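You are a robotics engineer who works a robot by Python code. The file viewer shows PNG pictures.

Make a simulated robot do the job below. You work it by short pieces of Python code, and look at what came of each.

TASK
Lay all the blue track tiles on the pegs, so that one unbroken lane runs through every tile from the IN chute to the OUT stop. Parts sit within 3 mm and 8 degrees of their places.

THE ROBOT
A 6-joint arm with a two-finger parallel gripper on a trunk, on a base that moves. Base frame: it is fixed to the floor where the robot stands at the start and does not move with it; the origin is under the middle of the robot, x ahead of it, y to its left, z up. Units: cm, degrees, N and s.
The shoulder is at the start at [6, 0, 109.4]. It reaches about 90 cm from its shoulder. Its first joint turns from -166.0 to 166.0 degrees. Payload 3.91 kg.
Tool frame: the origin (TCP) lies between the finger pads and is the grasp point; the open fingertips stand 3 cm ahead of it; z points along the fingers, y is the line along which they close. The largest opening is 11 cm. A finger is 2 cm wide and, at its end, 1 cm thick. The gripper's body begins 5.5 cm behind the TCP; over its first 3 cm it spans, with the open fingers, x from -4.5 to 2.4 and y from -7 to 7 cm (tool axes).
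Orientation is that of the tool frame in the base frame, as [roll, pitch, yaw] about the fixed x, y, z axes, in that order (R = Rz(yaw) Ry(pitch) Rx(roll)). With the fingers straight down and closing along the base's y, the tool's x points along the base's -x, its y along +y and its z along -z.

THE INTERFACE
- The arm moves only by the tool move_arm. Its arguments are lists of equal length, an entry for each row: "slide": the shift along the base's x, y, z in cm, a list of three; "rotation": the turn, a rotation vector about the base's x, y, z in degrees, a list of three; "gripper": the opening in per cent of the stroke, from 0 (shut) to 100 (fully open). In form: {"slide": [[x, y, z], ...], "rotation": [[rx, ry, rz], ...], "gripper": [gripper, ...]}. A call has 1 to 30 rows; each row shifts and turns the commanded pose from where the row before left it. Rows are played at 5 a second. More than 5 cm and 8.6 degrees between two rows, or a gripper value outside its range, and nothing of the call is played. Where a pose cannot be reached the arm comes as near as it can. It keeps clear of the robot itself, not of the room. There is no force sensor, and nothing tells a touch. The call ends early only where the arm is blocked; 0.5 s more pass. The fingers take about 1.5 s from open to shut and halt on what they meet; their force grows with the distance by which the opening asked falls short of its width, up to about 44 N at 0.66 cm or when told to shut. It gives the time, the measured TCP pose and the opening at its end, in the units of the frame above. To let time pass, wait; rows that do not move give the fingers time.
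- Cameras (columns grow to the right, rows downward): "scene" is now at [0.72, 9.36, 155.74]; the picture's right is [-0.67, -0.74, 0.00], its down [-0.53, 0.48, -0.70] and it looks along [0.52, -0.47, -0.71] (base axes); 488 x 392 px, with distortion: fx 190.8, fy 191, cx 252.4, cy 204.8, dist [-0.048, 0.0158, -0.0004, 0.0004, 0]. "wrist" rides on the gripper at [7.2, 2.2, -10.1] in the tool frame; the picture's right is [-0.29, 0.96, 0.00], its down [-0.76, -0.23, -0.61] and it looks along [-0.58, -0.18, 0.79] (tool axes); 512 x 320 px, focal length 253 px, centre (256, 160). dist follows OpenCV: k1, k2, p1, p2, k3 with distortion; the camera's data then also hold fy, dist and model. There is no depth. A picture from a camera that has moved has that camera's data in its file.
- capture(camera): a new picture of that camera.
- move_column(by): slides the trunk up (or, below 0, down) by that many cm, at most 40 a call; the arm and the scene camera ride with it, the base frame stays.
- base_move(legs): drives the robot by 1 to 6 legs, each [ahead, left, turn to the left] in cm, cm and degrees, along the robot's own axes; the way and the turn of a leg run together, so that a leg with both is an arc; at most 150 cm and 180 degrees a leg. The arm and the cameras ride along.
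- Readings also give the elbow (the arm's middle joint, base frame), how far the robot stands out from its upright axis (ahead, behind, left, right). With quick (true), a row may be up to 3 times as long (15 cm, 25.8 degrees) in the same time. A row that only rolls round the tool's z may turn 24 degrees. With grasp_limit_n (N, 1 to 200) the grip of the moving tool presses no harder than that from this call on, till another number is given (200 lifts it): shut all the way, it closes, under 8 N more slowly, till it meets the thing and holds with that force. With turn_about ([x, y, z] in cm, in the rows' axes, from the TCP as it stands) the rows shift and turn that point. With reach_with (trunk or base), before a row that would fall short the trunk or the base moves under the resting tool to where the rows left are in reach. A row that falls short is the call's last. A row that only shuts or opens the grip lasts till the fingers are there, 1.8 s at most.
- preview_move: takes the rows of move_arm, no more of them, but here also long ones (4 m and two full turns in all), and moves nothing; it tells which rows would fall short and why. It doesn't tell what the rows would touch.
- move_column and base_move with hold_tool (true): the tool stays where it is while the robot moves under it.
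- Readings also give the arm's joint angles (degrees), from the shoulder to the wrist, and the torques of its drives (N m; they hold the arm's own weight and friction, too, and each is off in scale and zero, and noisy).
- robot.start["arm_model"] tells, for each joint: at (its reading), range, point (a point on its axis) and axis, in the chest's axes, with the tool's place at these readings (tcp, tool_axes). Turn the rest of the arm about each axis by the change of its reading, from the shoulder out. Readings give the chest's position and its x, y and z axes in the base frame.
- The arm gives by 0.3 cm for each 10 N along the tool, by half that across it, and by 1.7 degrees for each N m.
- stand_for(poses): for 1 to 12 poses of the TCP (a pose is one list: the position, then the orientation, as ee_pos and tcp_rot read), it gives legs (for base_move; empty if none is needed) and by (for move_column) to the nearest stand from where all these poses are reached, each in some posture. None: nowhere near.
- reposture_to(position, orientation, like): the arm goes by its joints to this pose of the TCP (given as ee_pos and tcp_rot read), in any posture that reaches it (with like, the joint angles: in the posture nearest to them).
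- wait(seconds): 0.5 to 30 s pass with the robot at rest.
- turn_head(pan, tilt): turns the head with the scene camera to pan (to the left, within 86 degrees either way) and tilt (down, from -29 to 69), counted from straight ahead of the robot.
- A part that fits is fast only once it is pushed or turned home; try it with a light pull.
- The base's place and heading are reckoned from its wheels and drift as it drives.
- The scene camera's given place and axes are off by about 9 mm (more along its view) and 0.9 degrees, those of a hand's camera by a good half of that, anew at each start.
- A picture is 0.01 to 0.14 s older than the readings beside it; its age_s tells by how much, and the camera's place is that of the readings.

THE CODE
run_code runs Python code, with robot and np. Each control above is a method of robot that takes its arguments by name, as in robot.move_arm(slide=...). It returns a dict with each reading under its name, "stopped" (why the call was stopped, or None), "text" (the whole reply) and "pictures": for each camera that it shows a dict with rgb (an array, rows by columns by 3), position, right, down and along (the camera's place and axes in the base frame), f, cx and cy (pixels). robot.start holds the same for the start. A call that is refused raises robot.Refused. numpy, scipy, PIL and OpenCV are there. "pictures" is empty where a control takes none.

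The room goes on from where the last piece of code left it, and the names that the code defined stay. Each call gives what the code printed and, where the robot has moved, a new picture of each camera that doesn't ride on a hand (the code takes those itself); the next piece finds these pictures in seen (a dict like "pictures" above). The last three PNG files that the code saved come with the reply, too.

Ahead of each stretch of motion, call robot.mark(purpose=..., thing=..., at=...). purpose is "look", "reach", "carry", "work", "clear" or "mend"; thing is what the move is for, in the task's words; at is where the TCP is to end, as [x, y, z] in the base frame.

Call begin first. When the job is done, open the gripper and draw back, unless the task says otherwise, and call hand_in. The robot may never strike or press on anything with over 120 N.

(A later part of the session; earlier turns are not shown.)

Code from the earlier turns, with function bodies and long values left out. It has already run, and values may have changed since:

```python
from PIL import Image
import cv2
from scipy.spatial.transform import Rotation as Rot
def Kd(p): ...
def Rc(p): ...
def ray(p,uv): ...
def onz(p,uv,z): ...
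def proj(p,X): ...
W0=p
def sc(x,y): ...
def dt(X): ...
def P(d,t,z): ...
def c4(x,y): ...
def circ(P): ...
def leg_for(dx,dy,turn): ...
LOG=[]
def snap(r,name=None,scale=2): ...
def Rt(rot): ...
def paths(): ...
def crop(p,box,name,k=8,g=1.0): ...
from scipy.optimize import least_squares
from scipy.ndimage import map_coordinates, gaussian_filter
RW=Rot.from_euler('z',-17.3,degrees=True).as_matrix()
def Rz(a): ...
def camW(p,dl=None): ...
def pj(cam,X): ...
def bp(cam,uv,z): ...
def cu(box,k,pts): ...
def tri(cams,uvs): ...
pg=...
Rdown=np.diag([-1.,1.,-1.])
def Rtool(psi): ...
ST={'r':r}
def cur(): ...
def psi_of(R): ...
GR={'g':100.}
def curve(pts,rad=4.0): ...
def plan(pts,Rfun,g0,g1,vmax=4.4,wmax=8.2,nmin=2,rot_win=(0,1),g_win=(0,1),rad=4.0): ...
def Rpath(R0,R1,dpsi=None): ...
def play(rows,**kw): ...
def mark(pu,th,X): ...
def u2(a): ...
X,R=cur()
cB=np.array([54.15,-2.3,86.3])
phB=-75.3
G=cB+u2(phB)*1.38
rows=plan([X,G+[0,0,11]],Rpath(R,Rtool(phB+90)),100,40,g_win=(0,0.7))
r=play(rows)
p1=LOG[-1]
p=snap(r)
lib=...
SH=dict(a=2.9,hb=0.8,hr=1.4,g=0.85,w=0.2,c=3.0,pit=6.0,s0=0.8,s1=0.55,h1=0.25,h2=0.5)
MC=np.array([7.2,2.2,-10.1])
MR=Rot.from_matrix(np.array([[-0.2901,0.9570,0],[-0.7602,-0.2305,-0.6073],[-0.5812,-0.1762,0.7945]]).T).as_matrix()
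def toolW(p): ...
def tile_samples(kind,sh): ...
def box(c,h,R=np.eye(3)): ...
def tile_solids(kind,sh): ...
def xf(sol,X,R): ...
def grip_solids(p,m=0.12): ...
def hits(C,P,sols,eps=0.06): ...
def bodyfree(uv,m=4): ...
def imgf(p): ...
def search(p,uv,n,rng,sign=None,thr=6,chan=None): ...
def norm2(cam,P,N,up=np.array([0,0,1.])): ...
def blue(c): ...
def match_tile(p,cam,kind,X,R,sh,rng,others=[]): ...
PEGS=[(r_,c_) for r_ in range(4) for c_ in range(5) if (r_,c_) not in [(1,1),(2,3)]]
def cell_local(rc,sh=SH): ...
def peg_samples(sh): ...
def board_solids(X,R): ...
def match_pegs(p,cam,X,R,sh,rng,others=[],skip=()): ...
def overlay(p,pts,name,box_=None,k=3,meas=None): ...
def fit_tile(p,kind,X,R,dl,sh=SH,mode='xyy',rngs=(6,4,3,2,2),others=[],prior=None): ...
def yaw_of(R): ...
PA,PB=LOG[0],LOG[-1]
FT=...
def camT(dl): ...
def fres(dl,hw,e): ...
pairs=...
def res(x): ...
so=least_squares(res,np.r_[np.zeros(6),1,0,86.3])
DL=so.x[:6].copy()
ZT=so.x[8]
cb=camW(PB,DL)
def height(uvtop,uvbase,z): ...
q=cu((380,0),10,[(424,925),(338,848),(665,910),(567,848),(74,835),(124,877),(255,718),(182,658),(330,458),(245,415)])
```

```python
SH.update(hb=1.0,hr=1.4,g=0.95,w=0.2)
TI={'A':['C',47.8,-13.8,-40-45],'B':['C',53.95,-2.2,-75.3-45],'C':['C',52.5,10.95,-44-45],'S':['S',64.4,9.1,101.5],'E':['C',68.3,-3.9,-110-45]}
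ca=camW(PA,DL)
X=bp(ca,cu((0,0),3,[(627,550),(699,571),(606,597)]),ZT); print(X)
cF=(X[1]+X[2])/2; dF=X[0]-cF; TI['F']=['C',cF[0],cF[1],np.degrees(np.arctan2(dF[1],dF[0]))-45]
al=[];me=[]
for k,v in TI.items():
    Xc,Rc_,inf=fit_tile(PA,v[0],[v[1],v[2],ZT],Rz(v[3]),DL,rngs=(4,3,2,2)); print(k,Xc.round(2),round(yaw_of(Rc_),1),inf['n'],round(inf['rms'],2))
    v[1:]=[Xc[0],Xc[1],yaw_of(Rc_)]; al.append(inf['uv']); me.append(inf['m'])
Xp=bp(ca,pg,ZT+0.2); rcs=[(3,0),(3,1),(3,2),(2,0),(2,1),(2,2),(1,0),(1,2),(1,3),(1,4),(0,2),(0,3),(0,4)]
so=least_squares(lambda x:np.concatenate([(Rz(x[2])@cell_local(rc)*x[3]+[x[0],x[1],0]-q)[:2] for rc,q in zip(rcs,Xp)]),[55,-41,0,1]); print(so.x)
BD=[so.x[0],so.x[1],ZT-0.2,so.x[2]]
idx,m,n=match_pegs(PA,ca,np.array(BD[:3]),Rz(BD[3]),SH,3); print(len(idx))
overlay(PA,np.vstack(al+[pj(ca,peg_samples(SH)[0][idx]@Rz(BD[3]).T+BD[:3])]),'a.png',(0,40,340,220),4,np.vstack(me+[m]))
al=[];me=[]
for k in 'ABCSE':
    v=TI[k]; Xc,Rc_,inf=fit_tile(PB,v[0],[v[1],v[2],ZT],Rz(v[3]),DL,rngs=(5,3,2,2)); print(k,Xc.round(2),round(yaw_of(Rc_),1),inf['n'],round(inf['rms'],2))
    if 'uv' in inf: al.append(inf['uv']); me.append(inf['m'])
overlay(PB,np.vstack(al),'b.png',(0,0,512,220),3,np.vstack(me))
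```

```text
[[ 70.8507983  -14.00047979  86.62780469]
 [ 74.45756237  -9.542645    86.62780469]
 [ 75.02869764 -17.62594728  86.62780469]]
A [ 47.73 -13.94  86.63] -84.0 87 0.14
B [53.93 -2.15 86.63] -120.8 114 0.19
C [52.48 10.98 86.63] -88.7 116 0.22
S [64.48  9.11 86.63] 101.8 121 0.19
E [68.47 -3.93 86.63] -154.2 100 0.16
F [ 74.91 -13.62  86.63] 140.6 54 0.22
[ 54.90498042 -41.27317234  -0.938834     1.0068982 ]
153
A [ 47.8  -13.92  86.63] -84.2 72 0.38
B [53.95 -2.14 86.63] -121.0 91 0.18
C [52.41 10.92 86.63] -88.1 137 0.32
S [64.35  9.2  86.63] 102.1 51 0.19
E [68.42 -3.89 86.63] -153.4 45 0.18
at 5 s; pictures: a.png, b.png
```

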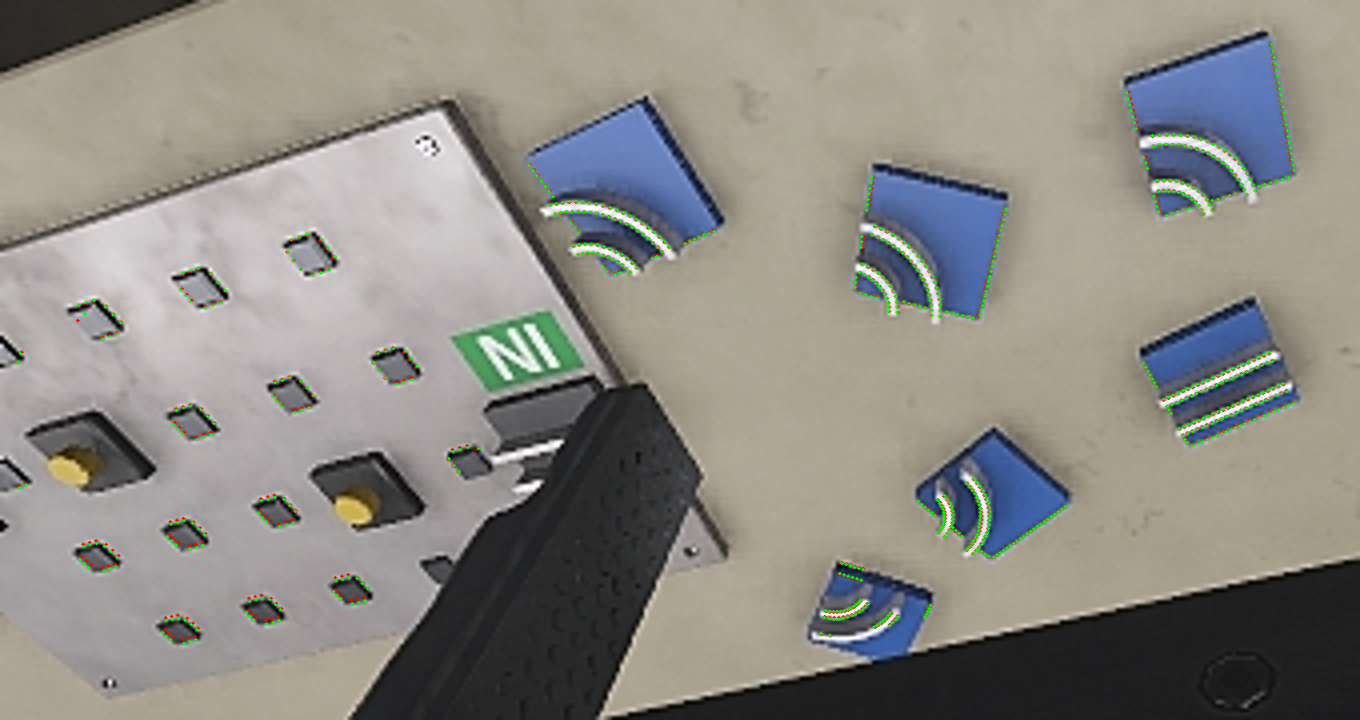

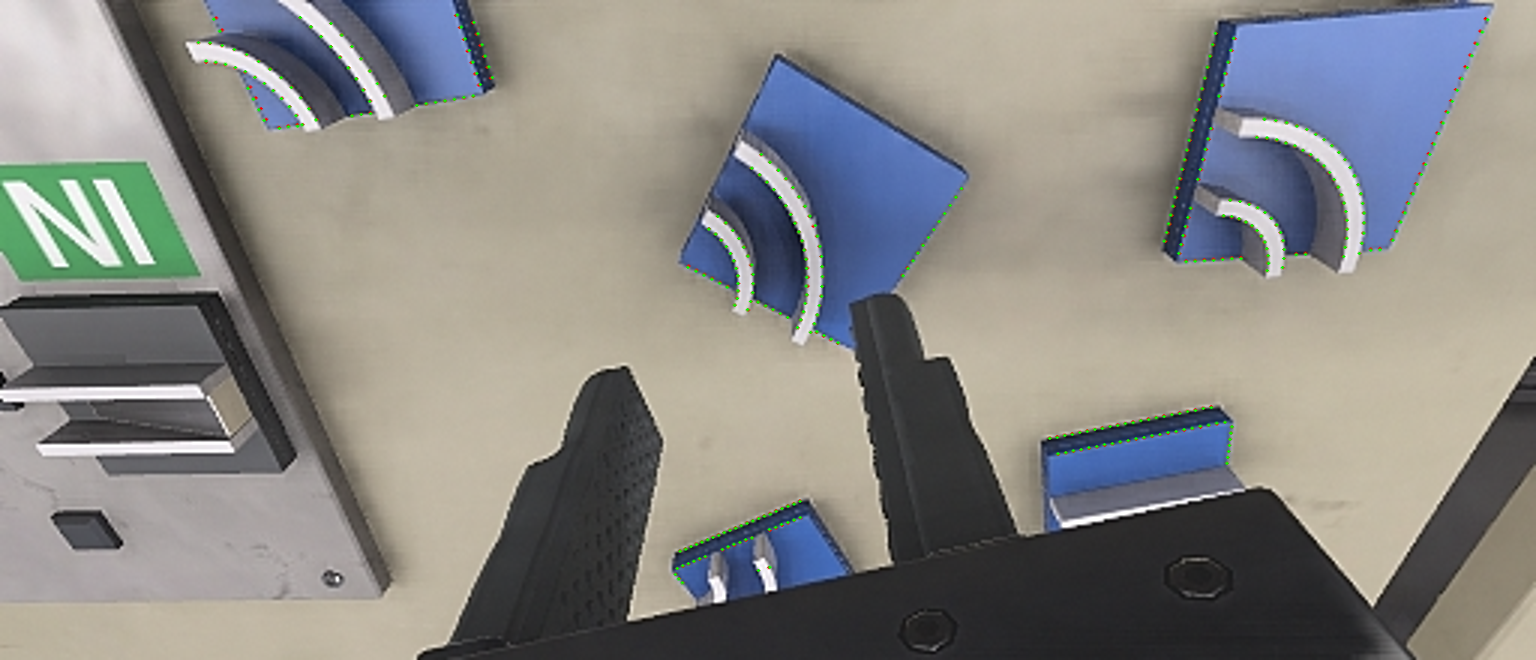

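```python
lib2=r'''
def bundle(views,free_sh,iters=2,sp=0.03,sr=0.05,verbose=True):
    # views: list of (picture, [tile keys lying on the table], use pegs, solids)
    global DL,ZT,BD,HW,FE
    keys=sorted({k for v in views for k in v[1]})
    pert=np.zeros((len(views),6))
    for it in range(iters):
        obs=[]
        def camp(p,dl,pe):
            C,R=camW(p,dl); return C+pe[:3],Rot.from_rotvec(np.radians(pe[3:])).as_matrix()@R
        for i,(p,ks,pe,skip) in enumerate(views):
            cam=camp(p,DL,pert[i])
            for k in ks:
                v=TI[k]; obs.append((i,k)+match_tile(p,cam,v[0],np.array([v[1],v[2],ZT]),Rz(v[3]),SH,2.5))
            if pe: obs.append((i,None)+match_pegs(p,cam,np.array(BD[:3]),Rz(BD[3]),SH,2.5,p.get('sol',[]),skip))
        x0=np.r_[DL,ZT,BD,HW,FE,[SH[k] for k in free_sh],np.array([TI[k][1:] for k in keys]).ravel(),pert.ravel()]
        def unp(x):
            sh=dict(SH); sh.update(zip(free_sh,x[13:13+len(free_sh)])); j=13+len(free_sh)
            return x[:6],x[6],x[7:11],x[11],x[12],sh,x[j:j+3*len(keys)].reshape(-1,3),x[j+3*len(keys):].reshape(-1,6)
        def res(x):
            dl,zt,bd,hw,fe,sh,tp,pt=unp(x); sm={k:tile_samples(k,sh)[0] for k in 'CS'}; ps=peg_samples(sh)[0]; e=[]
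            cams=[camp(v[0],dl,pt[i]) for i,v in enumerate(views)]
            for i,k,idx,m,n in obs:
                if len(idx)==0: continue
                if k is None: Pw=ps[idx]@Rz(bd[3]).T+bd[:3]
                else: t=tp[keys.index(k)]; Pw=sm[TI[k][0]][idx]@Rz(t[2]).T+[t[0],t[1],zt]
                e.append(((pj(cams[i],Pw)-m)*n).sum(1)/0.6)
            return np.r_[np.concatenate(e),fres(dl,hw,fe)/0.4,dl[:3]/0.4,dl[3:]/0.4,fe/0.05,(pt[:,:3]/sp).ravel(),(pt[:,3:]/sr).ravel(),[(sh[k]-SH[k])/0.2 for k in free_sh]]
        so=least_squares(res,x0,loss='soft_l1',f_scale=1.0,max_nfev=15)
        DL,ZT,bd,HW,FE,sh,tp,pert=unp(so.x); BD=list(bd); SH.update({k:float(v) for k,v in sh.items()})
        for k,t in zip(keys,tp): TI[k][1:]=[float(a) for a in t]
    if verbose:
        sd=np.sqrt(np.diag(np.linalg.inv(so.jac.T@so.jac+1e-6*np.eye(len(x0)))))
        print('DL',DL.round(3),sd[:6].round(3),'camT',camT(DL)[0].round(2)); print('ZT %.2f+-%.2f'%(ZT,sd[6]),'BD',np.round(BD,2),sd[7:11].round(2),'hw',round(HW,3),round(FE,3))
        print({k:round(v,3) for k,v in SH.items()}); print('pert',pert.round(3).tolist())
        print('rms px',np.sqrt(np.mean((so.fun[:sum(len(o[2]) for o in obs)]*0.6)**2)).round(3),[len(o[2]) for o in obs])
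    return obs,pert
'''
open('lib2.py','w').write(lib2); exec(lib2)
HW,FE=0.96,0.05
best=None
for dx in (-0.6,0,0.6):
  for dy in (-0.6,0,0.6):
    for da in (-8,0,8):
        o=fit_tile(PA,'C',[74.7+dx,-13.6+dy,ZT],Rz(140+da),DL,rngs=(3,2,2))
        if best is None or o[2]['n']>best[2]['n']: best=o
print(best[0],yaw_of(best[1]),best[2]['n'],best[2]['rms']); TI['F'][1:]=[best[0][0],best[0][1],yaw_of(best[1])]
obs,pert=bundle([(PA,list('ABCSEF'),True,()),(PB,list('ABCSE'),True,())],['a','hb','hr','g','w','c','pit','s0','s1','h2'],3)
print({k:np.round(v[1:],2).tolist() for k,v in TI.items()})
```

```text
[ 74.91745995 -13.64357541  86.62780469] 140.15660458660128 55 0.2169186478364404
DL [ 0.454  0.168 -0.49   0.222 -0.392 -0.127] [0.033 0.035 0.102 0.109 0.114 0.137] camT [  7.23   2.68 -10.59]
ZT 86.67+-0.11 BD [ 54.85 -40.68  87.03  -0.82] [0.16 0.23 0.19 0.19] hw 0.96 0.088
{'a': 2.958, 'hb': 0.957, 'hr': 1.414, 'g': 0.952, 'w': 0.206, 'c': 3.036, 'pit': 5.999, 's0': 0.828, 's1': 0.596, 'h1': 0.25, 'h2': 0.507}
pert [[-0.006, -0.002, -0.002, -0.048, 0.026, 0.061], [0.006, 0.002, 0.002, 0.049, -0.01, -0.083]]
rms px 0.138 [87, 114, 116, 121, 100, 42, 151, 71, 92, 137, 51, 46, 12]
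{'A': [47.73, -13.91, -83.91], 'B': [53.89, -2.12, -120.46], 'C': [52.42, 10.99, -88.27], 'S': [64.45, 9.21, 101.93], 'E': [68.46, -3.85, -153.64], 'F': [74.95, -13.68, 139.15]}
at 5 s; pictures: none, as the robot has not moved
```

```python
SH.update(a=2.95,hr=1.4,g=0.95,w=0.203,c=3.0,pit=6.0)
import time
def look(name=None,scale=3,n=3):
    ps=[robot.capture(camera='wrist')['pictures']['wrist'] for _ in range(n)]
    r=ST['r']; p=dict(ps[-1])
    same=[q for q in ps if np.allclose(q['position'],p['position'],atol=0.015)]
    p['rgb']=np.round(np.mean([q['rgb'] for q in same],0)).astype(np.uint8)
    if len(same)<n: print('still settling',[q['position'].tolist() for q in ps])
    p['ee']=np.array(r['ee_pos'],float); p['rot']=np.array(r['tcp_rot'],float); p['width']=r['width']; p['q']=r['joint angles']; p['base']=r['robot x, y, heading']
    LOG.append(p); ST['p']=p
    if name: Image.fromarray(p['rgb']).resize((512*scale,320*scale),Image.BICUBIC).save(name)
    X,R=toolW(p); print('tool',X.round(2),'psi %.2f'%psi_of(R),'zax',R[:,2].round(4))
    return p
def cur(): return toolW(ST['p'])
def play(rows,**kw):
    n=len(rows['slide'])
    for i in range(0,n,30):
        r=robot.move_arm(**{k:v[i:i+30] for k,v in rows.items()},**kw); ST['r']=r
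        if r['stopped']: print('STOPPED',r['stopped']); break
    GR['g']=rows['gripper'][-1]
    print('n',n,'t',r['clock'],'ee',(RW.T@np.array(r['ee_pos'])).round(2),'w',r['width'],'q',r['joint angles'],'tq',r['joint torques'])
    return r
def addrow(rows,g,k=1):
    for _ in range(k):
        rows['slide'].append([0,0,0]); rows['rotation'].append([0,0,0]); rows['gripper'].append(g)
    return rows
ST['p']=PB
X,R=cur()
v=TI['B']; ph=v[3]+45
G=np.array([v[1],v[2],ZT+3.3])+u2(ph)*1.38
mark('reach','blue track tile',G)
rows=plan([X,G],Rpath(R,Rtool(ph+90)),40,40,vmax=2.6,rot_win=(0,0.6))
addrow(rows,40); addrow(rows,0)
print(G,ph+90)
r=play(rows,grasp_limit_n=25)
p=look('a.png')
Xc,Rc_,inf=fit_tile(p,'C',[v[1],v[2],ZT],Rz(v[3]),DL,mode='xyzy'); print(Xc.round(2),yaw_of(Rc_),inf['n'],inf['rms'])
overlay(p,inf['uv'],'b.png',(170,40,370,220),6,inf['m'])
```

```text
[54.23404124 -3.45450633 89.96854405] 14.53698450924422
n 8 t 7.6 ee [54.21 -3.42 90.13] w 2.55 q [-21.0, 45.7, 0.0, 90.5, 0.2, 43.6, 6.2] tq [0.17, -15.24, -0.47, -6.63, -0.1, 0.17, -0.05]
tool [54.1  -3.33 90.  ] psi 14.72 zax [ 0.0016  0.0021 -1.    ]
[53.75 -1.96 86.91] -120.18668371135193 75 0.16074133972105717
at 8 s; pictures: scene, a.png, b.png
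```

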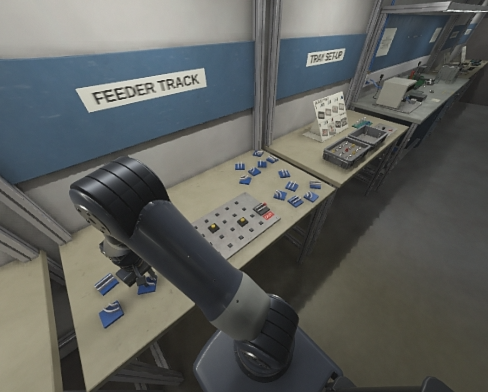

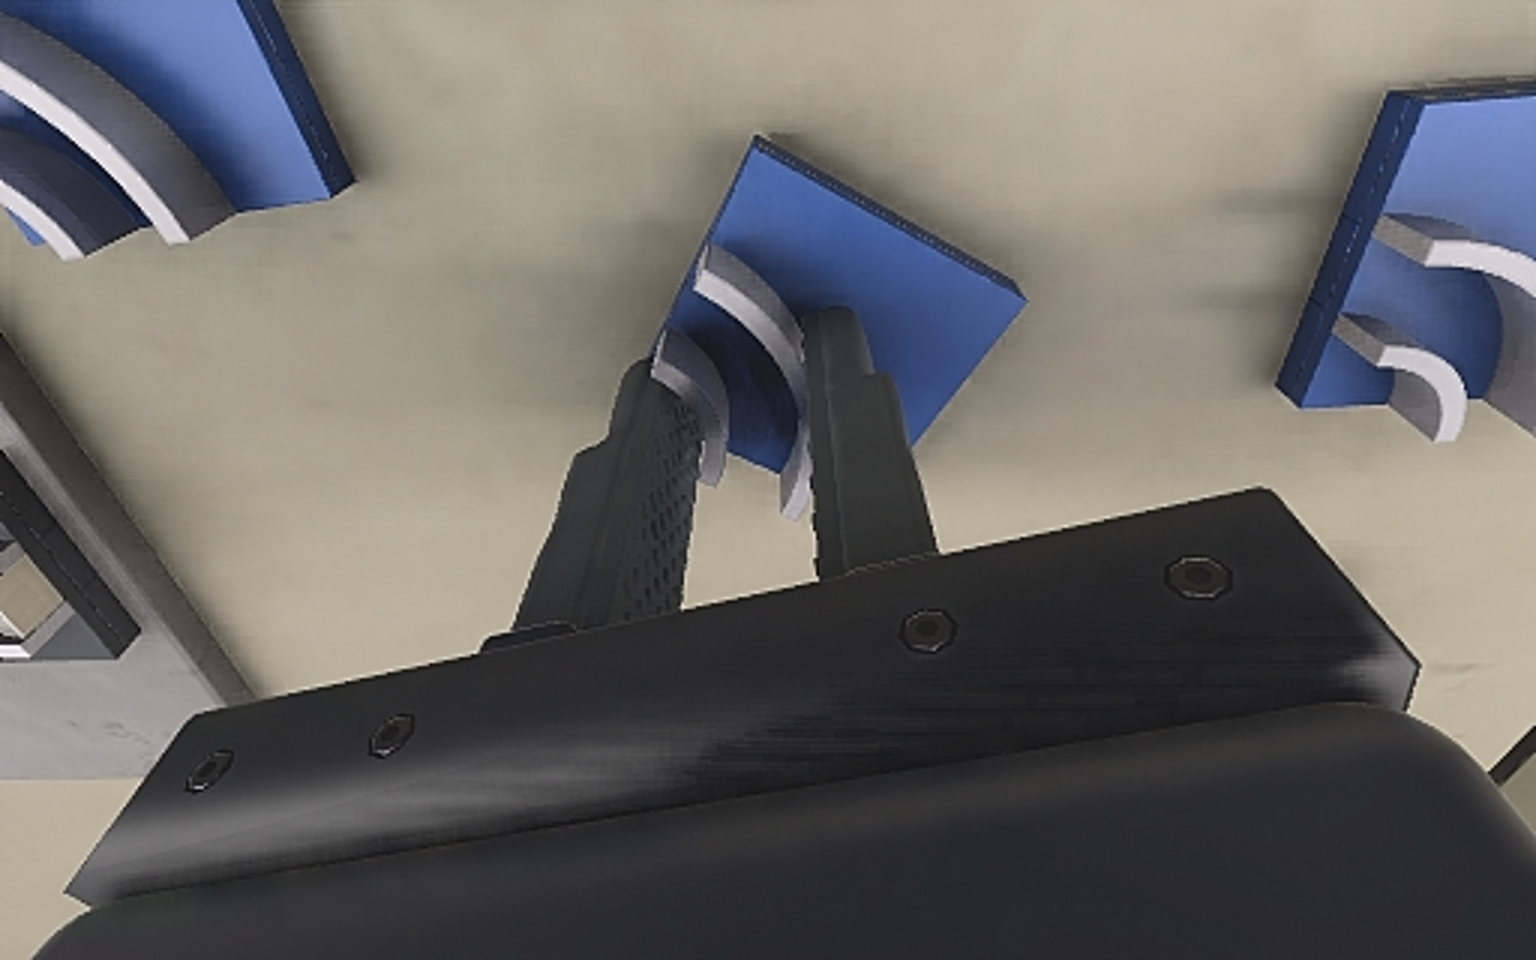

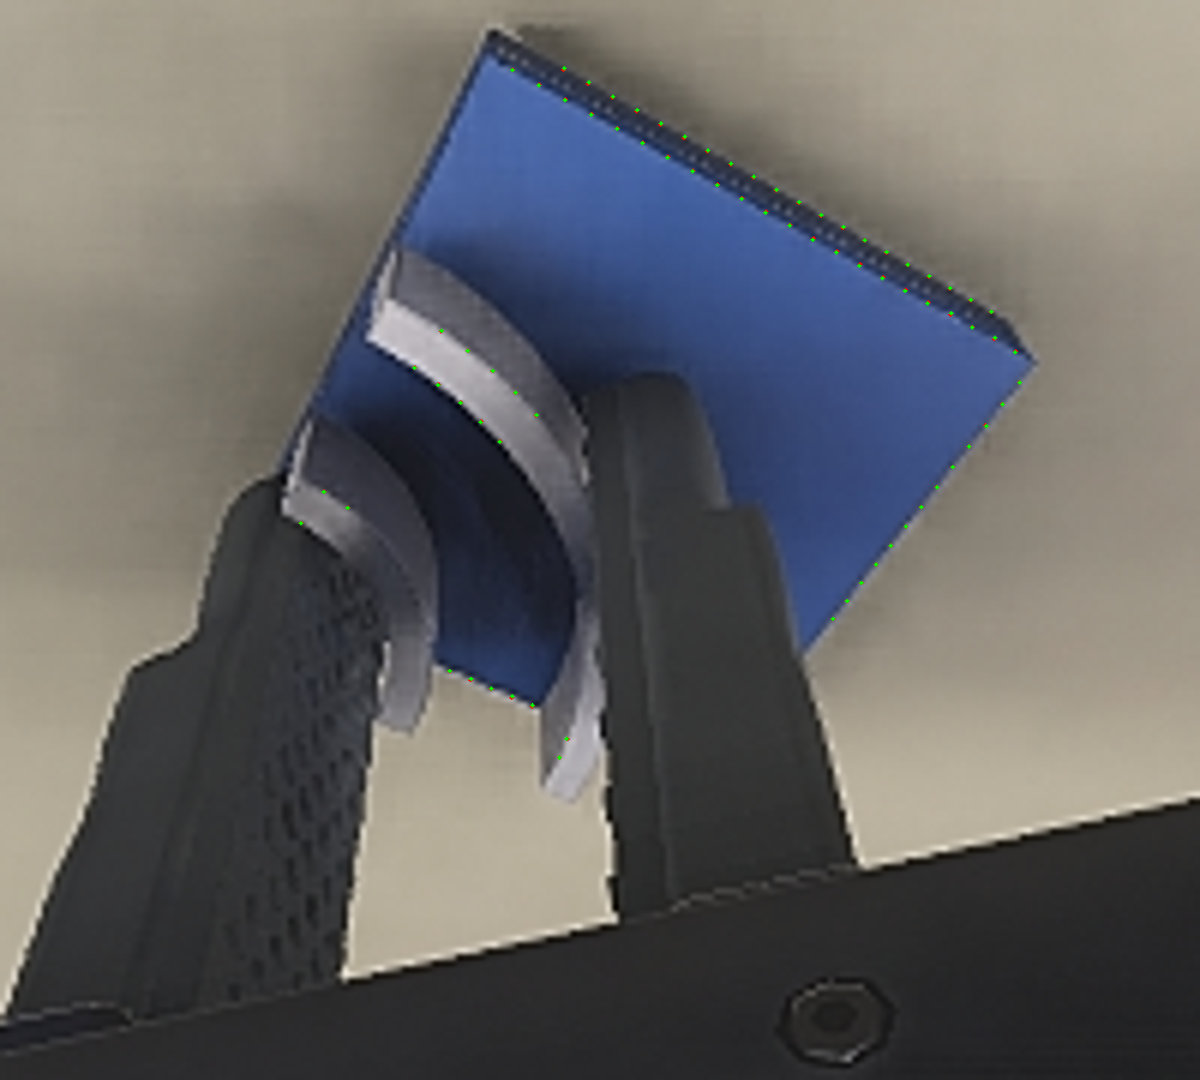

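```python
PC=p
TI['B2']=['C',Xc[0],Xc[1],yaw_of(Rc_)]
VIEWS=[(PA,list('ABCSEF'),True,()),(PB,list('ABCSE'),True,()),(PC,['A','C','B2'],False,())]
obs,pert=bundle(VIEWS,['a','hb','hr','g','w','c','pit','s0','s1','h2'],3,sp=0.08,sr=0.15)
print({k:np.round(v[1:],2).tolist() for k,v in TI.items()})
for q in (PA,PB,PC):
    X,R=toolW(q); print(X-RW.T@q['ee'], Rot.from_matrix(R@(RW.T@Rt(q['rot'])).T).as_rotvec(degrees=True).round(2))
```

```text
DL [ 0.428  0.159 -0.496  0.19  -0.301 -0.136] [0.042 0.042 0.102 0.138 0.147 0.139] camT [  7.24   2.66 -10.59]
ZT 86.89+-0.16 BD [ 54.87 -40.58  87.09  -0.73] [0.19 0.34 0.26 0.21] hw 0.962 0.088
{'a': 2.939, 'hb': 0.972, 'hr': 1.401, 'g': 0.947, 'w': 0.204, 'c': 3.015, 'pit': 5.987, 's0': 0.823, 's1': 0.639, 'h1': 0.25, 'h2': 0.479}
pert [[0.0, -0.002, -0.014, -0.098, 0.076, 0.073], [-0.034, 0.048, 0.088, 0.063, 0.014, -0.065], [0.034, -0.045, -0.056, 0.005, -0.025, -0.008]]
rms px 0.135 [87, 114, 116, 121, 100, 41, 151, 71, 92, 137, 51, 46, 12, 56, 88, 75]
{'A': [47.69, -13.79, -83.88], 'B': [53.8, -2.06, -120.42], 'C': [52.33, 10.98, -88.16], 'S': [64.29, 9.22, 101.97], 'E': [68.28, -3.77, -153.55], 'F': [74.77, -13.54, 139.13], 'B2': [53.77, -2.0, -120.19]}
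[ 0.00110007 -0.02148386 -0.0194232 ] [ 0.07  0.01 -0.03]
[-0.01603836 -0.04159608 -0.37955442] [-0.12 -0.08 -0.01]
[-0.10822671  0.09641566 -0.12876001] [-0.03  0.08  0.02]
at 8 s; pictures: none, as the robot has not moved
```

```python
CELLS={(1,0):45,(0,0):225,(0,4):135,(1,4):45,(1,2):225,(2,2):45,(2,0):225,(3,0):-45,(3,4):45,(2,4):225}
def cell_pose(rc,bd=None):
    bd=BD if bd is None else bd
    X=np.array(bd[:3])+Rz(bd[3])@cell_local(rc)+[0,0,SH['hb']]
    return X,bd[3]+(CELLS[rc]-45 if rc in CELLS else 90)
def wrap(a): return (a+180)%360-180
def inhand(p,Xt,Rt_):
    X,R=toolW(p); return R.T@(Xt-X),R.T@Rt_
def tool_for(Xt,Rt_,H):
    R=Rt_@H[1].T; return Xt-R@H[0],R
v=TI['B2']; H=inhand(PC,np.array([v[1],v[2],ZT]),Rz(v[3])); print(H[0])
Xc,yc=cell_pose((2,0))
Xg,Rg=tool_for(Xc+[0,0,3.0],Rz(yc),H); print(Xg,psi_of(Rg))
X,R=cur()
mark('carry','blue track tile',Xg-[0,0,3])
zc=97.0
rows=plan([X,[X[0],X[1],zc],[Xg[0],Xg[1],zc],Xg],Rpath(R,Rg,wrap(psi_of(Rg)-psi_of(R))),0,0,rot_win=(0.12,0.93),rad=3)
print(robot.preview_move(**rows)['text'])
r=play(rows)
p=look('a.png')
X,R=cur()
Xc,Rc_,inf=fit_tile(p,'C',X+R@H[0],R@H[1],DL,mode='all',prior=[0,0,2,.5,.5,0]); print(Xc.round(2),Rot.from_matrix(Rc_).as_euler('xyz',degrees=True),inf['n'],inf['rms'])
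print(inhand(p,Xc,Rc_)[0])
p['sol']=xf(tile_solids('C',SH),Xc,Rc_)
cam=camW(p,DL)
idx,m,n=match_pegs(p,cam,np.array(BD[:3]),Rz(BD[3]),SH,5,p['sol']); print(len(idx))
overlay(p,np.vstack([inf['uv'],pj(cam,peg_samples(SH)[0][idx]@Rz(BD[3]).T+BD[:3])]),'a.png',None,3,np.vstack([inf['m'],m]))
```

```text
[-0.00950947  1.36651004  3.11429625]
[ 51.03198884 -29.51576087  94.17202349] -45.82524586573024
every row is in reach
n 12 t 10.5 ee [ 51.11 -29.65  94.31] w 2.54 q [14.3, 35.4, 0.0, 99.7, -0.1, 44.6, 31.9] tq [0.65, -12.86, -0.62, -6.88, 0.03, 0.2, -0.16]
tool [ 51.1  -29.74  94.22] psi -46.16 zax [ 0.0045 -0.0041 -1.    ]
[ 52.14 -28.77  91.11] [1.47766314e-01 6.07716712e-01 1.78947090e+02] 80 0.3479836895633085
[-0.00414232  1.40989314  3.110564  ]
68
at 10 s; pictures: scene, a.png
```

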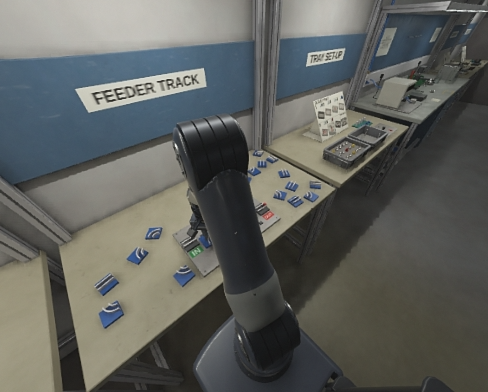

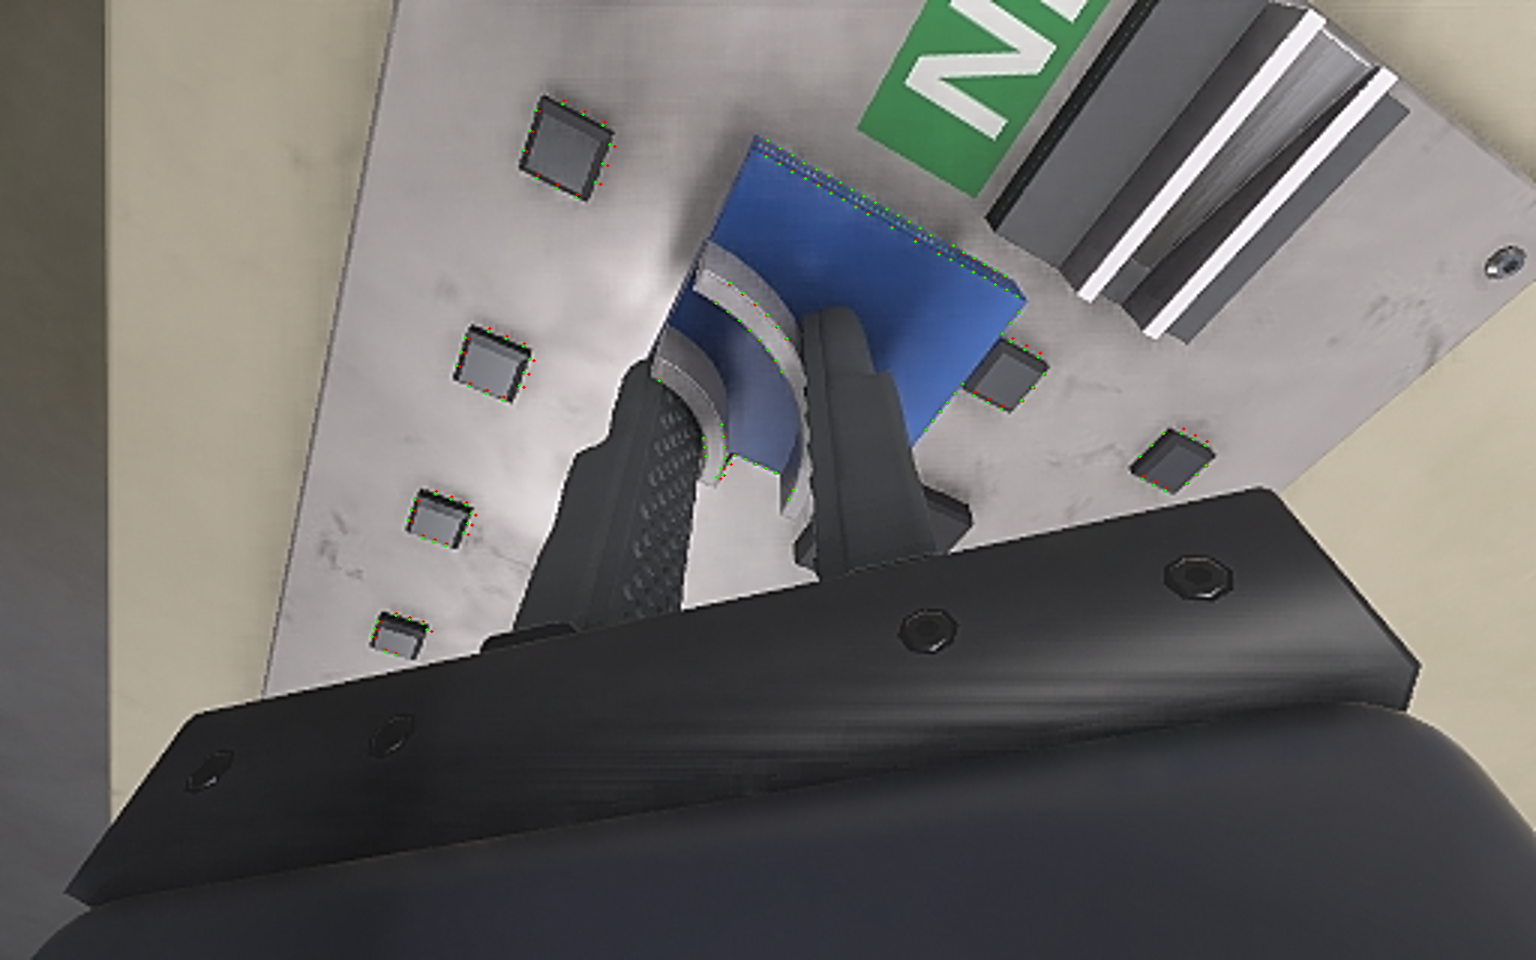

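```python
PD=p
def fit_board(p,bd,dl,rngs=(5,3,2,2),skip=(),tiltp=3.0,zp=0.0):
    cam=camW(p,dl); P=peg_samples(SH)[0]; X0=np.array(bd[:3]); R0=Rz(bd[3]); piv=toolW(p)[0].copy(); piv[2]=X0[2]
    def pose(x):
        dR=Rot.from_rotvec(np.radians(x[3:])).as_matrix(); return piv+dR@(X0-piv)+x[:3],dR@R0
    x=np.zeros(6)
    for rng in rngs:
        Xb,Rb=pose(x); idx,m,n=match_pegs(p,cam,Xb,Rb,SH,rng,p.get('sol',[]),skip)
        def res(x):
            Xb,Rb=pose(x); return np.r_[((pj(cam,P[idx]@Rb.T+Xb)-m)*n).sum(1),x[3:5]*tiltp,x[2]*zp]
        so=least_squares(res,x,loss='soft_l1',f_scale=0.3); x=so.x
    Xb,Rb=pose(x); sd=0.3*np.sqrt(np.diag(np.linalg.inv(so.jac.T@so.jac)))
    return Xb,Rb,dict(n=len(idx),rms=float(np.sqrt(np.mean(so.fun[:len(idx)]**2))),m=m,uv=pj(cam,P[idx]@Rb.T+Xb),x=x,sd=sd)
Xb,Rb,ib=fit_board(PD,BD,DL); print(Xb.round(2),ib['x'].round(2),ib['sd'].round(2),ib['n'],ib['rms'])
BD=[*Xb,yaw_of(Rb)]
VIEWS.append((PD,[],True,()))
obs,pert=bundle(VIEWS,['a','hb','hr','g','w','c','s0','s1','h1','h2'],3,sp=0.08,sr=0.15)
Xb,Rb,ib=fit_board(PD,BD,DL); print(Xb.round(2),ib['x'].round(2),ib['sd'].round(2),ib['n'],ib['rms'])
overlay(PD,np.vstack([inf['uv'],ib['uv']]),'a.png',(120,20,410,225),5,np.vstack([inf['m'],ib['m']]))
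crop(PD,(140,20,220,140),'b.png',10,0.7)
```

```text
[ 54.77 -40.66  87.13] [-0.08 -0.07  0.05  0.05 -0.02 -0.12] [0.01 0.01 0.02 0.07 0.08 0.04] 69 0.23266660534213573
DL [ 0.434  0.161 -0.522  0.183 -0.324 -0.114] [0.035 0.039 0.095 0.126 0.122 0.12 ] camT [  7.26   2.67 -10.61]
ZT 86.92+-0.14 BD [ 54.78 -40.6   87.11  -0.83] [0.1  0.07 0.11 0.17] hw 0.963 0.095
{'a': 2.939, 'hb': 0.973, 'hr': 1.401, 'g': 0.947, 'w': 0.204, 'c': 3.016, 'pit': 5.987, 's0': 0.798, 's1': 0.621, 'h1': 0.345, 'h2': 0.506}
pert [[0.001, -0.01, 0.001, -0.095, 0.082, 0.037], [-0.045, 0.032, 0.1, 0.059, 0.016, -0.094], [0.025, -0.065, -0.045, 0.009, -0.023, -0.035], [0.015, 0.034, -0.025, 0.02, 0.006, 0.055]]
rms px 0.133 [87, 114, 116, 121, 100, 41, 151, 71, 92, 137, 51, 46, 12, 56, 88, 76, 69]
[ 54.75 -40.64  87.14] [-0.02 -0.04  0.03  0.01  0.   -0.06] [0.01 0.01 0.01 0.06 0.07 0.04] 69 0.12672412948374726
at 10 s; pictures: a.png, b.png
```

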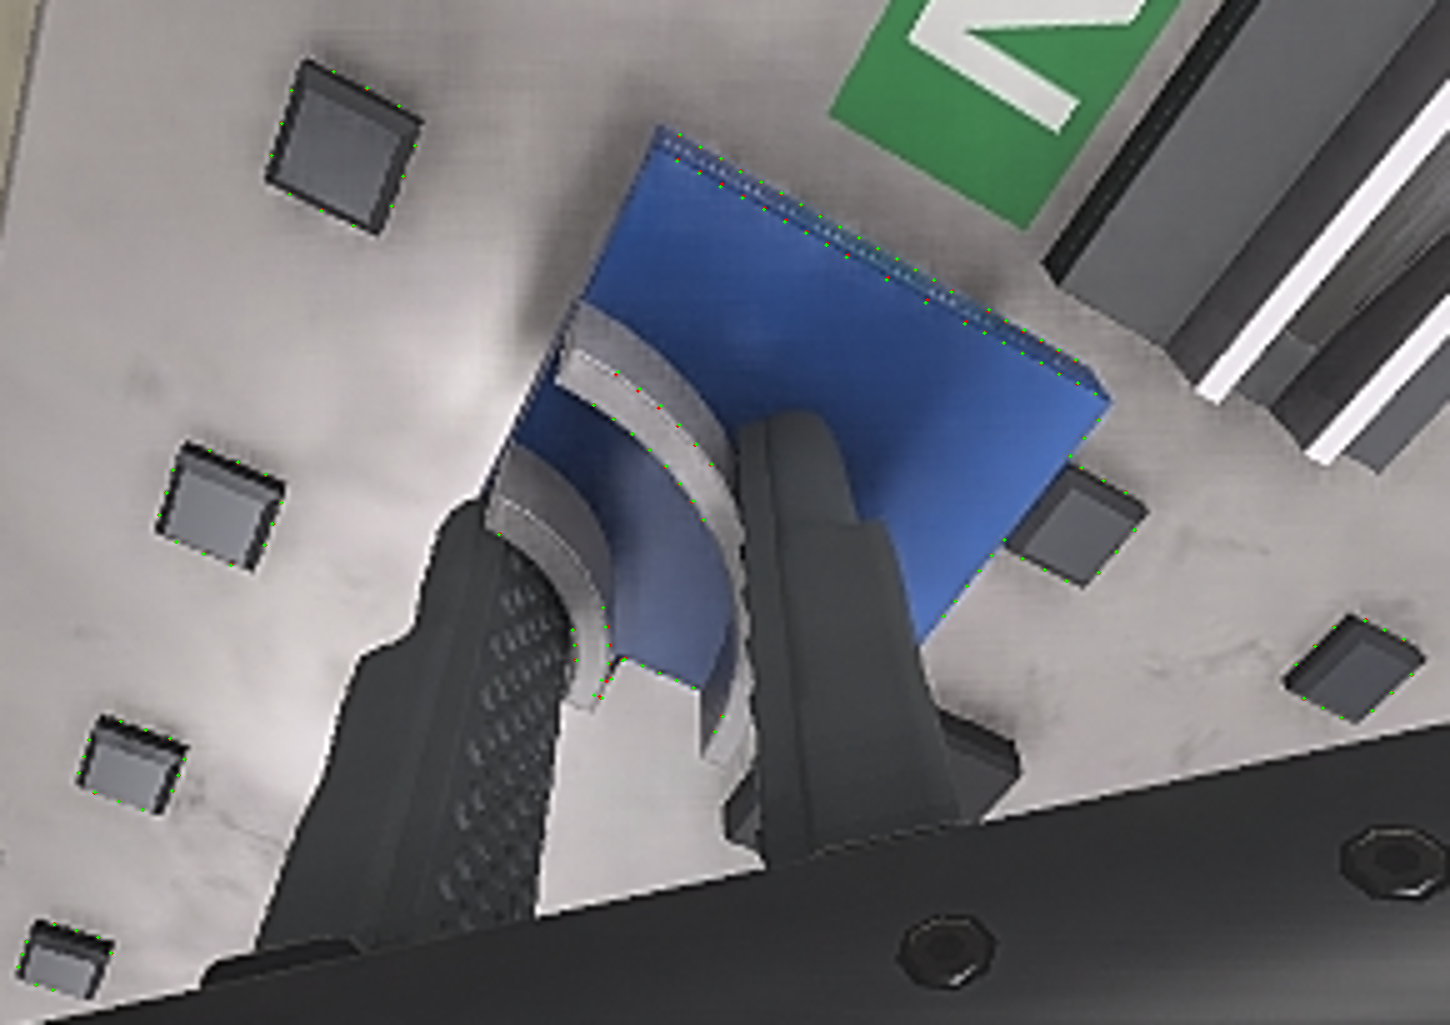

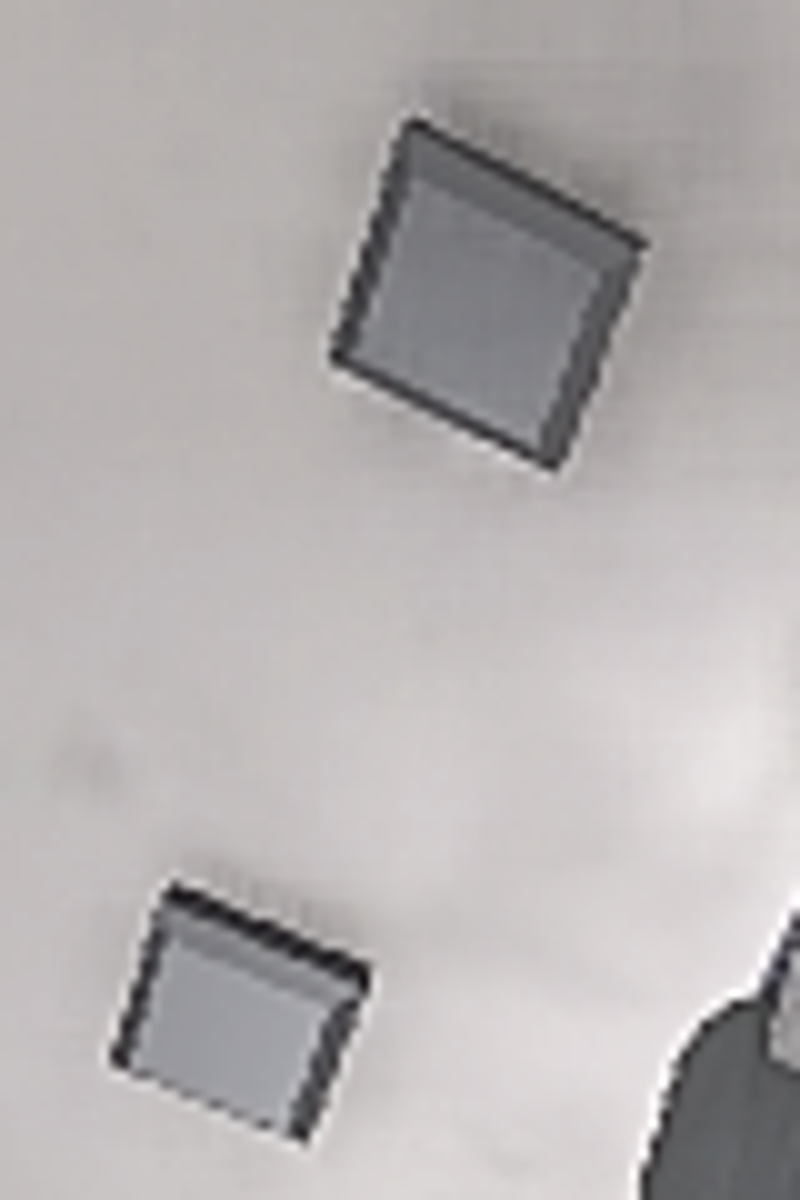

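```python
k=6.0/SH['pit']; SH.update(pit=6.0,a=2.945,hb=0.98,c=3.02)
obs,pert=bundle(VIEWS,['hb','c','s0','h1'],1,sp=0.08,sr=0.15)
v=TI['B2']; Xh,Rh,inf=fit_tile(PC,'C',[v[1],v[2],ZT],Rz(v[3]),DL,mode='xyzy',rngs=(3,2,2)); H=inhand(PC,Xh,Rh); print(H[0],inf['rms'])
Xb,Rb,ib=fit_board(PD,BD,DL)
def place_target(rc,Xb,Rb,H,Rnow):
    Xc=Xb+Rb@(cell_local(rc)+[0,0,SH['hb']]); y0=CELLS[rc]-45 if rc in CELLS else 90
    Rcur=Rnow@H[1]
    opts=[y0] if rc in CELLS else [y0,y0+180]
    Rt_=min([Rb@Rz(y) for y in opts],key=lambda A:Rot.from_matrix(A@Rcur.T).magnitude())
    return tool_for(Xc,Rt_,H)
X,R=cur()
Xg,Rg=place_target((2,0),Xb,Rb,H,R); print('corr',(Xg-X).round(3),Rot.from_matrix(Rg@R.T).as_rotvec(degrees=True).round(2))
def rows_from(X,R,way,g):
    sl=[];ro=[]
    for Xn,Rn in way:
        sl.append((RW@(Xn-X)).tolist()); ro.append((RW@Rot.from_matrix(Rn@R.T).as_rotvec(degrees=True)).tolist()); X,R=Xn,Rn
    return dict(slide=sl,rotation=ro,gripper=[g]*len(sl))
Z=np.array([0,0,1.])
rows=rows_from(X,R,[(Xg+Z*h,Rg) for h in (2.4,1.4,0.7,0.3,-0.08)],0)
mark('carry','blue track tile',Xg)
r=play(rows)
p=look()
def check_seat(p,rc,kind,H,skip=()):
    X,R=toolW(p)
    Xc,Rc_,inf=fit_tile(p,kind,X+R@H[0],R@H[1],DL,mode='xyzy',rngs=(3,2,2),prior=[0,0,2,0])
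    p['sol']=xf(tile_solids(kind,SH),Xc,Rc_)+placed_solids()
    Xb,Rb,ib=fit_board(p,BD,DL,skip=tuple(PLACED)+(rc,))
    e=Rb.T@(Xc-Xb)-cell_local(rc)-[0,0,SH['hb']]; ey=(yaw_of(Rb.T@Rc_)+45)%90-45
    print('tile in hand',inhand(p,Xc,Rc_)[0].round(2),inf['n'],round(inf['rms'],2),'| board',ib['x'].round(2),ib['n'],round(ib['rms'],2),'| seat err',e.round(2),'yaw %.2f'%ey)
    overlay(p,np.vstack([inf['uv'],ib['uv']]),'a.png',None,3,np.vstack([inf['m'],ib['m']]))
    return e,ey
PLACED={}
def placed_solids():
    o=[]
    for rc,kind in PLACED.items():
        Xc,y=cell_pose(rc); o+=xf(tile_solids(kind,SH),Xc,Rz(y))
    return o
check_seat(p,(2,0),'C',H)
```

```text
DL [ 0.439  0.154 -0.517  0.16  -0.339 -0.109] [0.035 0.038 0.095 0.122 0.121 0.12 ] camT [  7.26   2.68 -10.6 ]
ZT 86.88+-0.10 BD [ 54.81 -40.66  87.07  -0.85] [0.1  0.07 0.11 0.17] hw 0.963 0.094
{'a': 2.945, 'hb': 0.972, 'hr': 1.401, 'g': 0.947, 'w': 0.204, 'c': 3.02, 'pit': 6.0, 's0': 0.8, 's1': 0.621, 'h1': 0.338, 'h2': 0.506}
pert [[-0.012, 0.015, 0.012, -0.099, 0.079, 0.037], [-0.042, 0.03, 0.09, 0.051, 0.011, -0.088], [0.029, -0.074, -0.06, 0.019, -0.019, -0.034], [0.022, 0.012, -0.025, 0.019, -0.003, 0.05]]
rms px 0.13 [87, 114, 115, 120, 100, 40, 150, 70, 92, 138, 51, 45, 12, 57, 92, 75, 69]
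[0.01290725 1.4209934  3.07070608] 0.13178435858858578
corr [-0.167  0.1   -3.078] [0.21 0.11 0.2 ]
n 5 t 11.8 ee [ 50.97 -29.63  91.26] w 2.54 q [14.2, 39.3, 0.0, 100.8, -0.1, 39.6, 32.0] tq [0.94, -10.81, -0.52, -3.55, -0.05, 0.2, -0.13]
tool [ 50.92 -29.53  91.19] psi -46.06 zax [ 0.0031 -0.0032 -1.    ]
tile in hand [0.03 1.41 3.05] 89 0.36 | board [-0.08  0.05  0.1  -0.04  0.01  0.04] 52 0.1 | seat err [ 0.01  0.03 -0.01] yaw -0.41
at 12 s; pictures: scene, a.png
```

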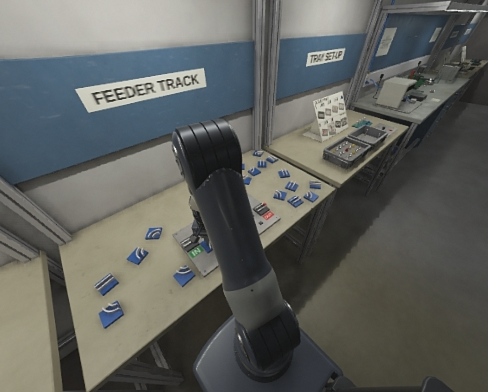

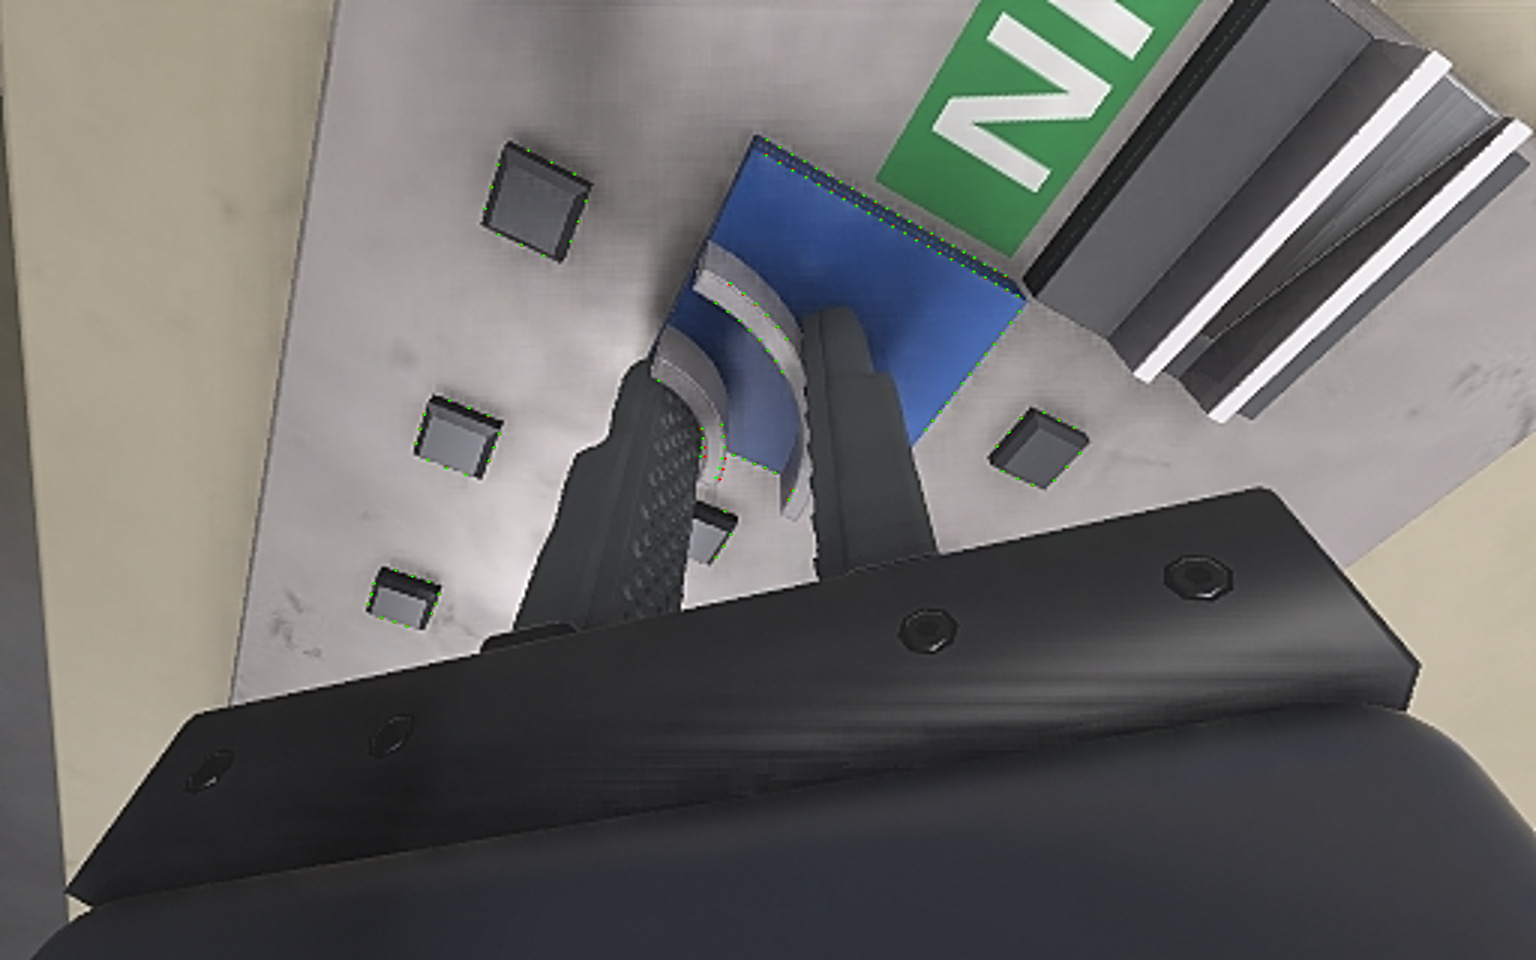

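```python
ZC=97.0
def release(rc,kind):
    X,R=cur(); mark('clear','blue track tile',X)
    play(dict(slide=[[0,0,0]],rotation=[[0,0,0]],gripper=[40])); PLACED[rc]=kind
def grasp_pose(key,psi_hint):
    v=TI[key]; c=np.array([v[1],v[2],ZT+3.27])
    if v[0]=='C': ph=v[3]+45; c=c+u2(ph)*1.40; ps=ph+90
    else: ps=v[3]
    ps=psi_hint+((ps-psi_hint+90)%180-90)
    return c,ps
def psi_now():
    q=ST['r']['joint angles']; a=psi_of(cur()[1]); g=-q[0]-q[6]
    return g+wrap(a-g)
def reach(key,psi_hint,hover=0):
    X,R=cur(); G,ps=grasp_pose(key,psi_hint); mark('reach','blue track tile',G)
    rows=plan([X,[X[0],X[1],ZC],[G[0],G[1],ZC+(1 if hover else 0)],G+Z*hover],Rpath(R,Rtool(ps),ps-psi_now()),40,40,rot_win=(0.1,0.88),rad=3)
    t=robot.preview_move(**rows)['text']
    if 'every row' not in t: print(t); return
    if not hover: addrow(rows,40); addrow(rows,0)
    play(rows); return look()
def measure_hand(key,p,name='b.png'):
    v=TI[key]; X,R=toolW(p)
    Xh,Rh,inf=fit_tile(p,v[0],[v[1],v[2],ZT],Rz(v[3]),DL,mode='xyzy',rngs=(6,4,3,2,2),prior=[0,0,2,0])
    H=inhand(p,Xh,Rh); print('tile at',Xh.round(2),'moved',(Xh-[v[1],v[2],ZT]).round(2),'dyaw %.1f'%wrap(yaw_of(Rh)-v[3]),'in hand',H[0].round(2),inf['n'],round(inf['rms'],2))
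    if name: overlay(p,inf['uv'],name,(150,30,390,220),4,inf['m'])
    return H
PE=p
release((2,0),'C')
p=reach('C',45)
H=measure_hand('C',p)
Image.fromarray(p['rgb']).resize((1024,640),Image.BICUBIC).save('a.png')
```

```text
n 1 t 12.4 ee [ 50.92 -29.6   91.24] w 4.34 q [14.2, 39.3, 0.0, 100.8, -0.1, 39.6, 32.0] tq [0.55, -11.15, -0.19, -4.08, -0.27, 0.12, -0.03]
n 19 t 17.7 ee [53.25 10.04 90.02] w 2.52 q [-35.8, 51.8, 0.0, 77.4, 0.0, 51.0, -11.3] tq [0.59, -17.66, -0.34, -7.24, -0.01, 0.0, -0.15]
tool [53.24 10.19 90.02] psi 47.07 zax [-0.0038 -0.0033 -1.    ]
tile at [52.26 11.22 86.86] moved [-0.08  0.25 -0.02] dyaw -0.8 in hand [-0.1   1.42  3.16] 64 0.27
at 18 s; pictures: scene, b.png, a.png
```

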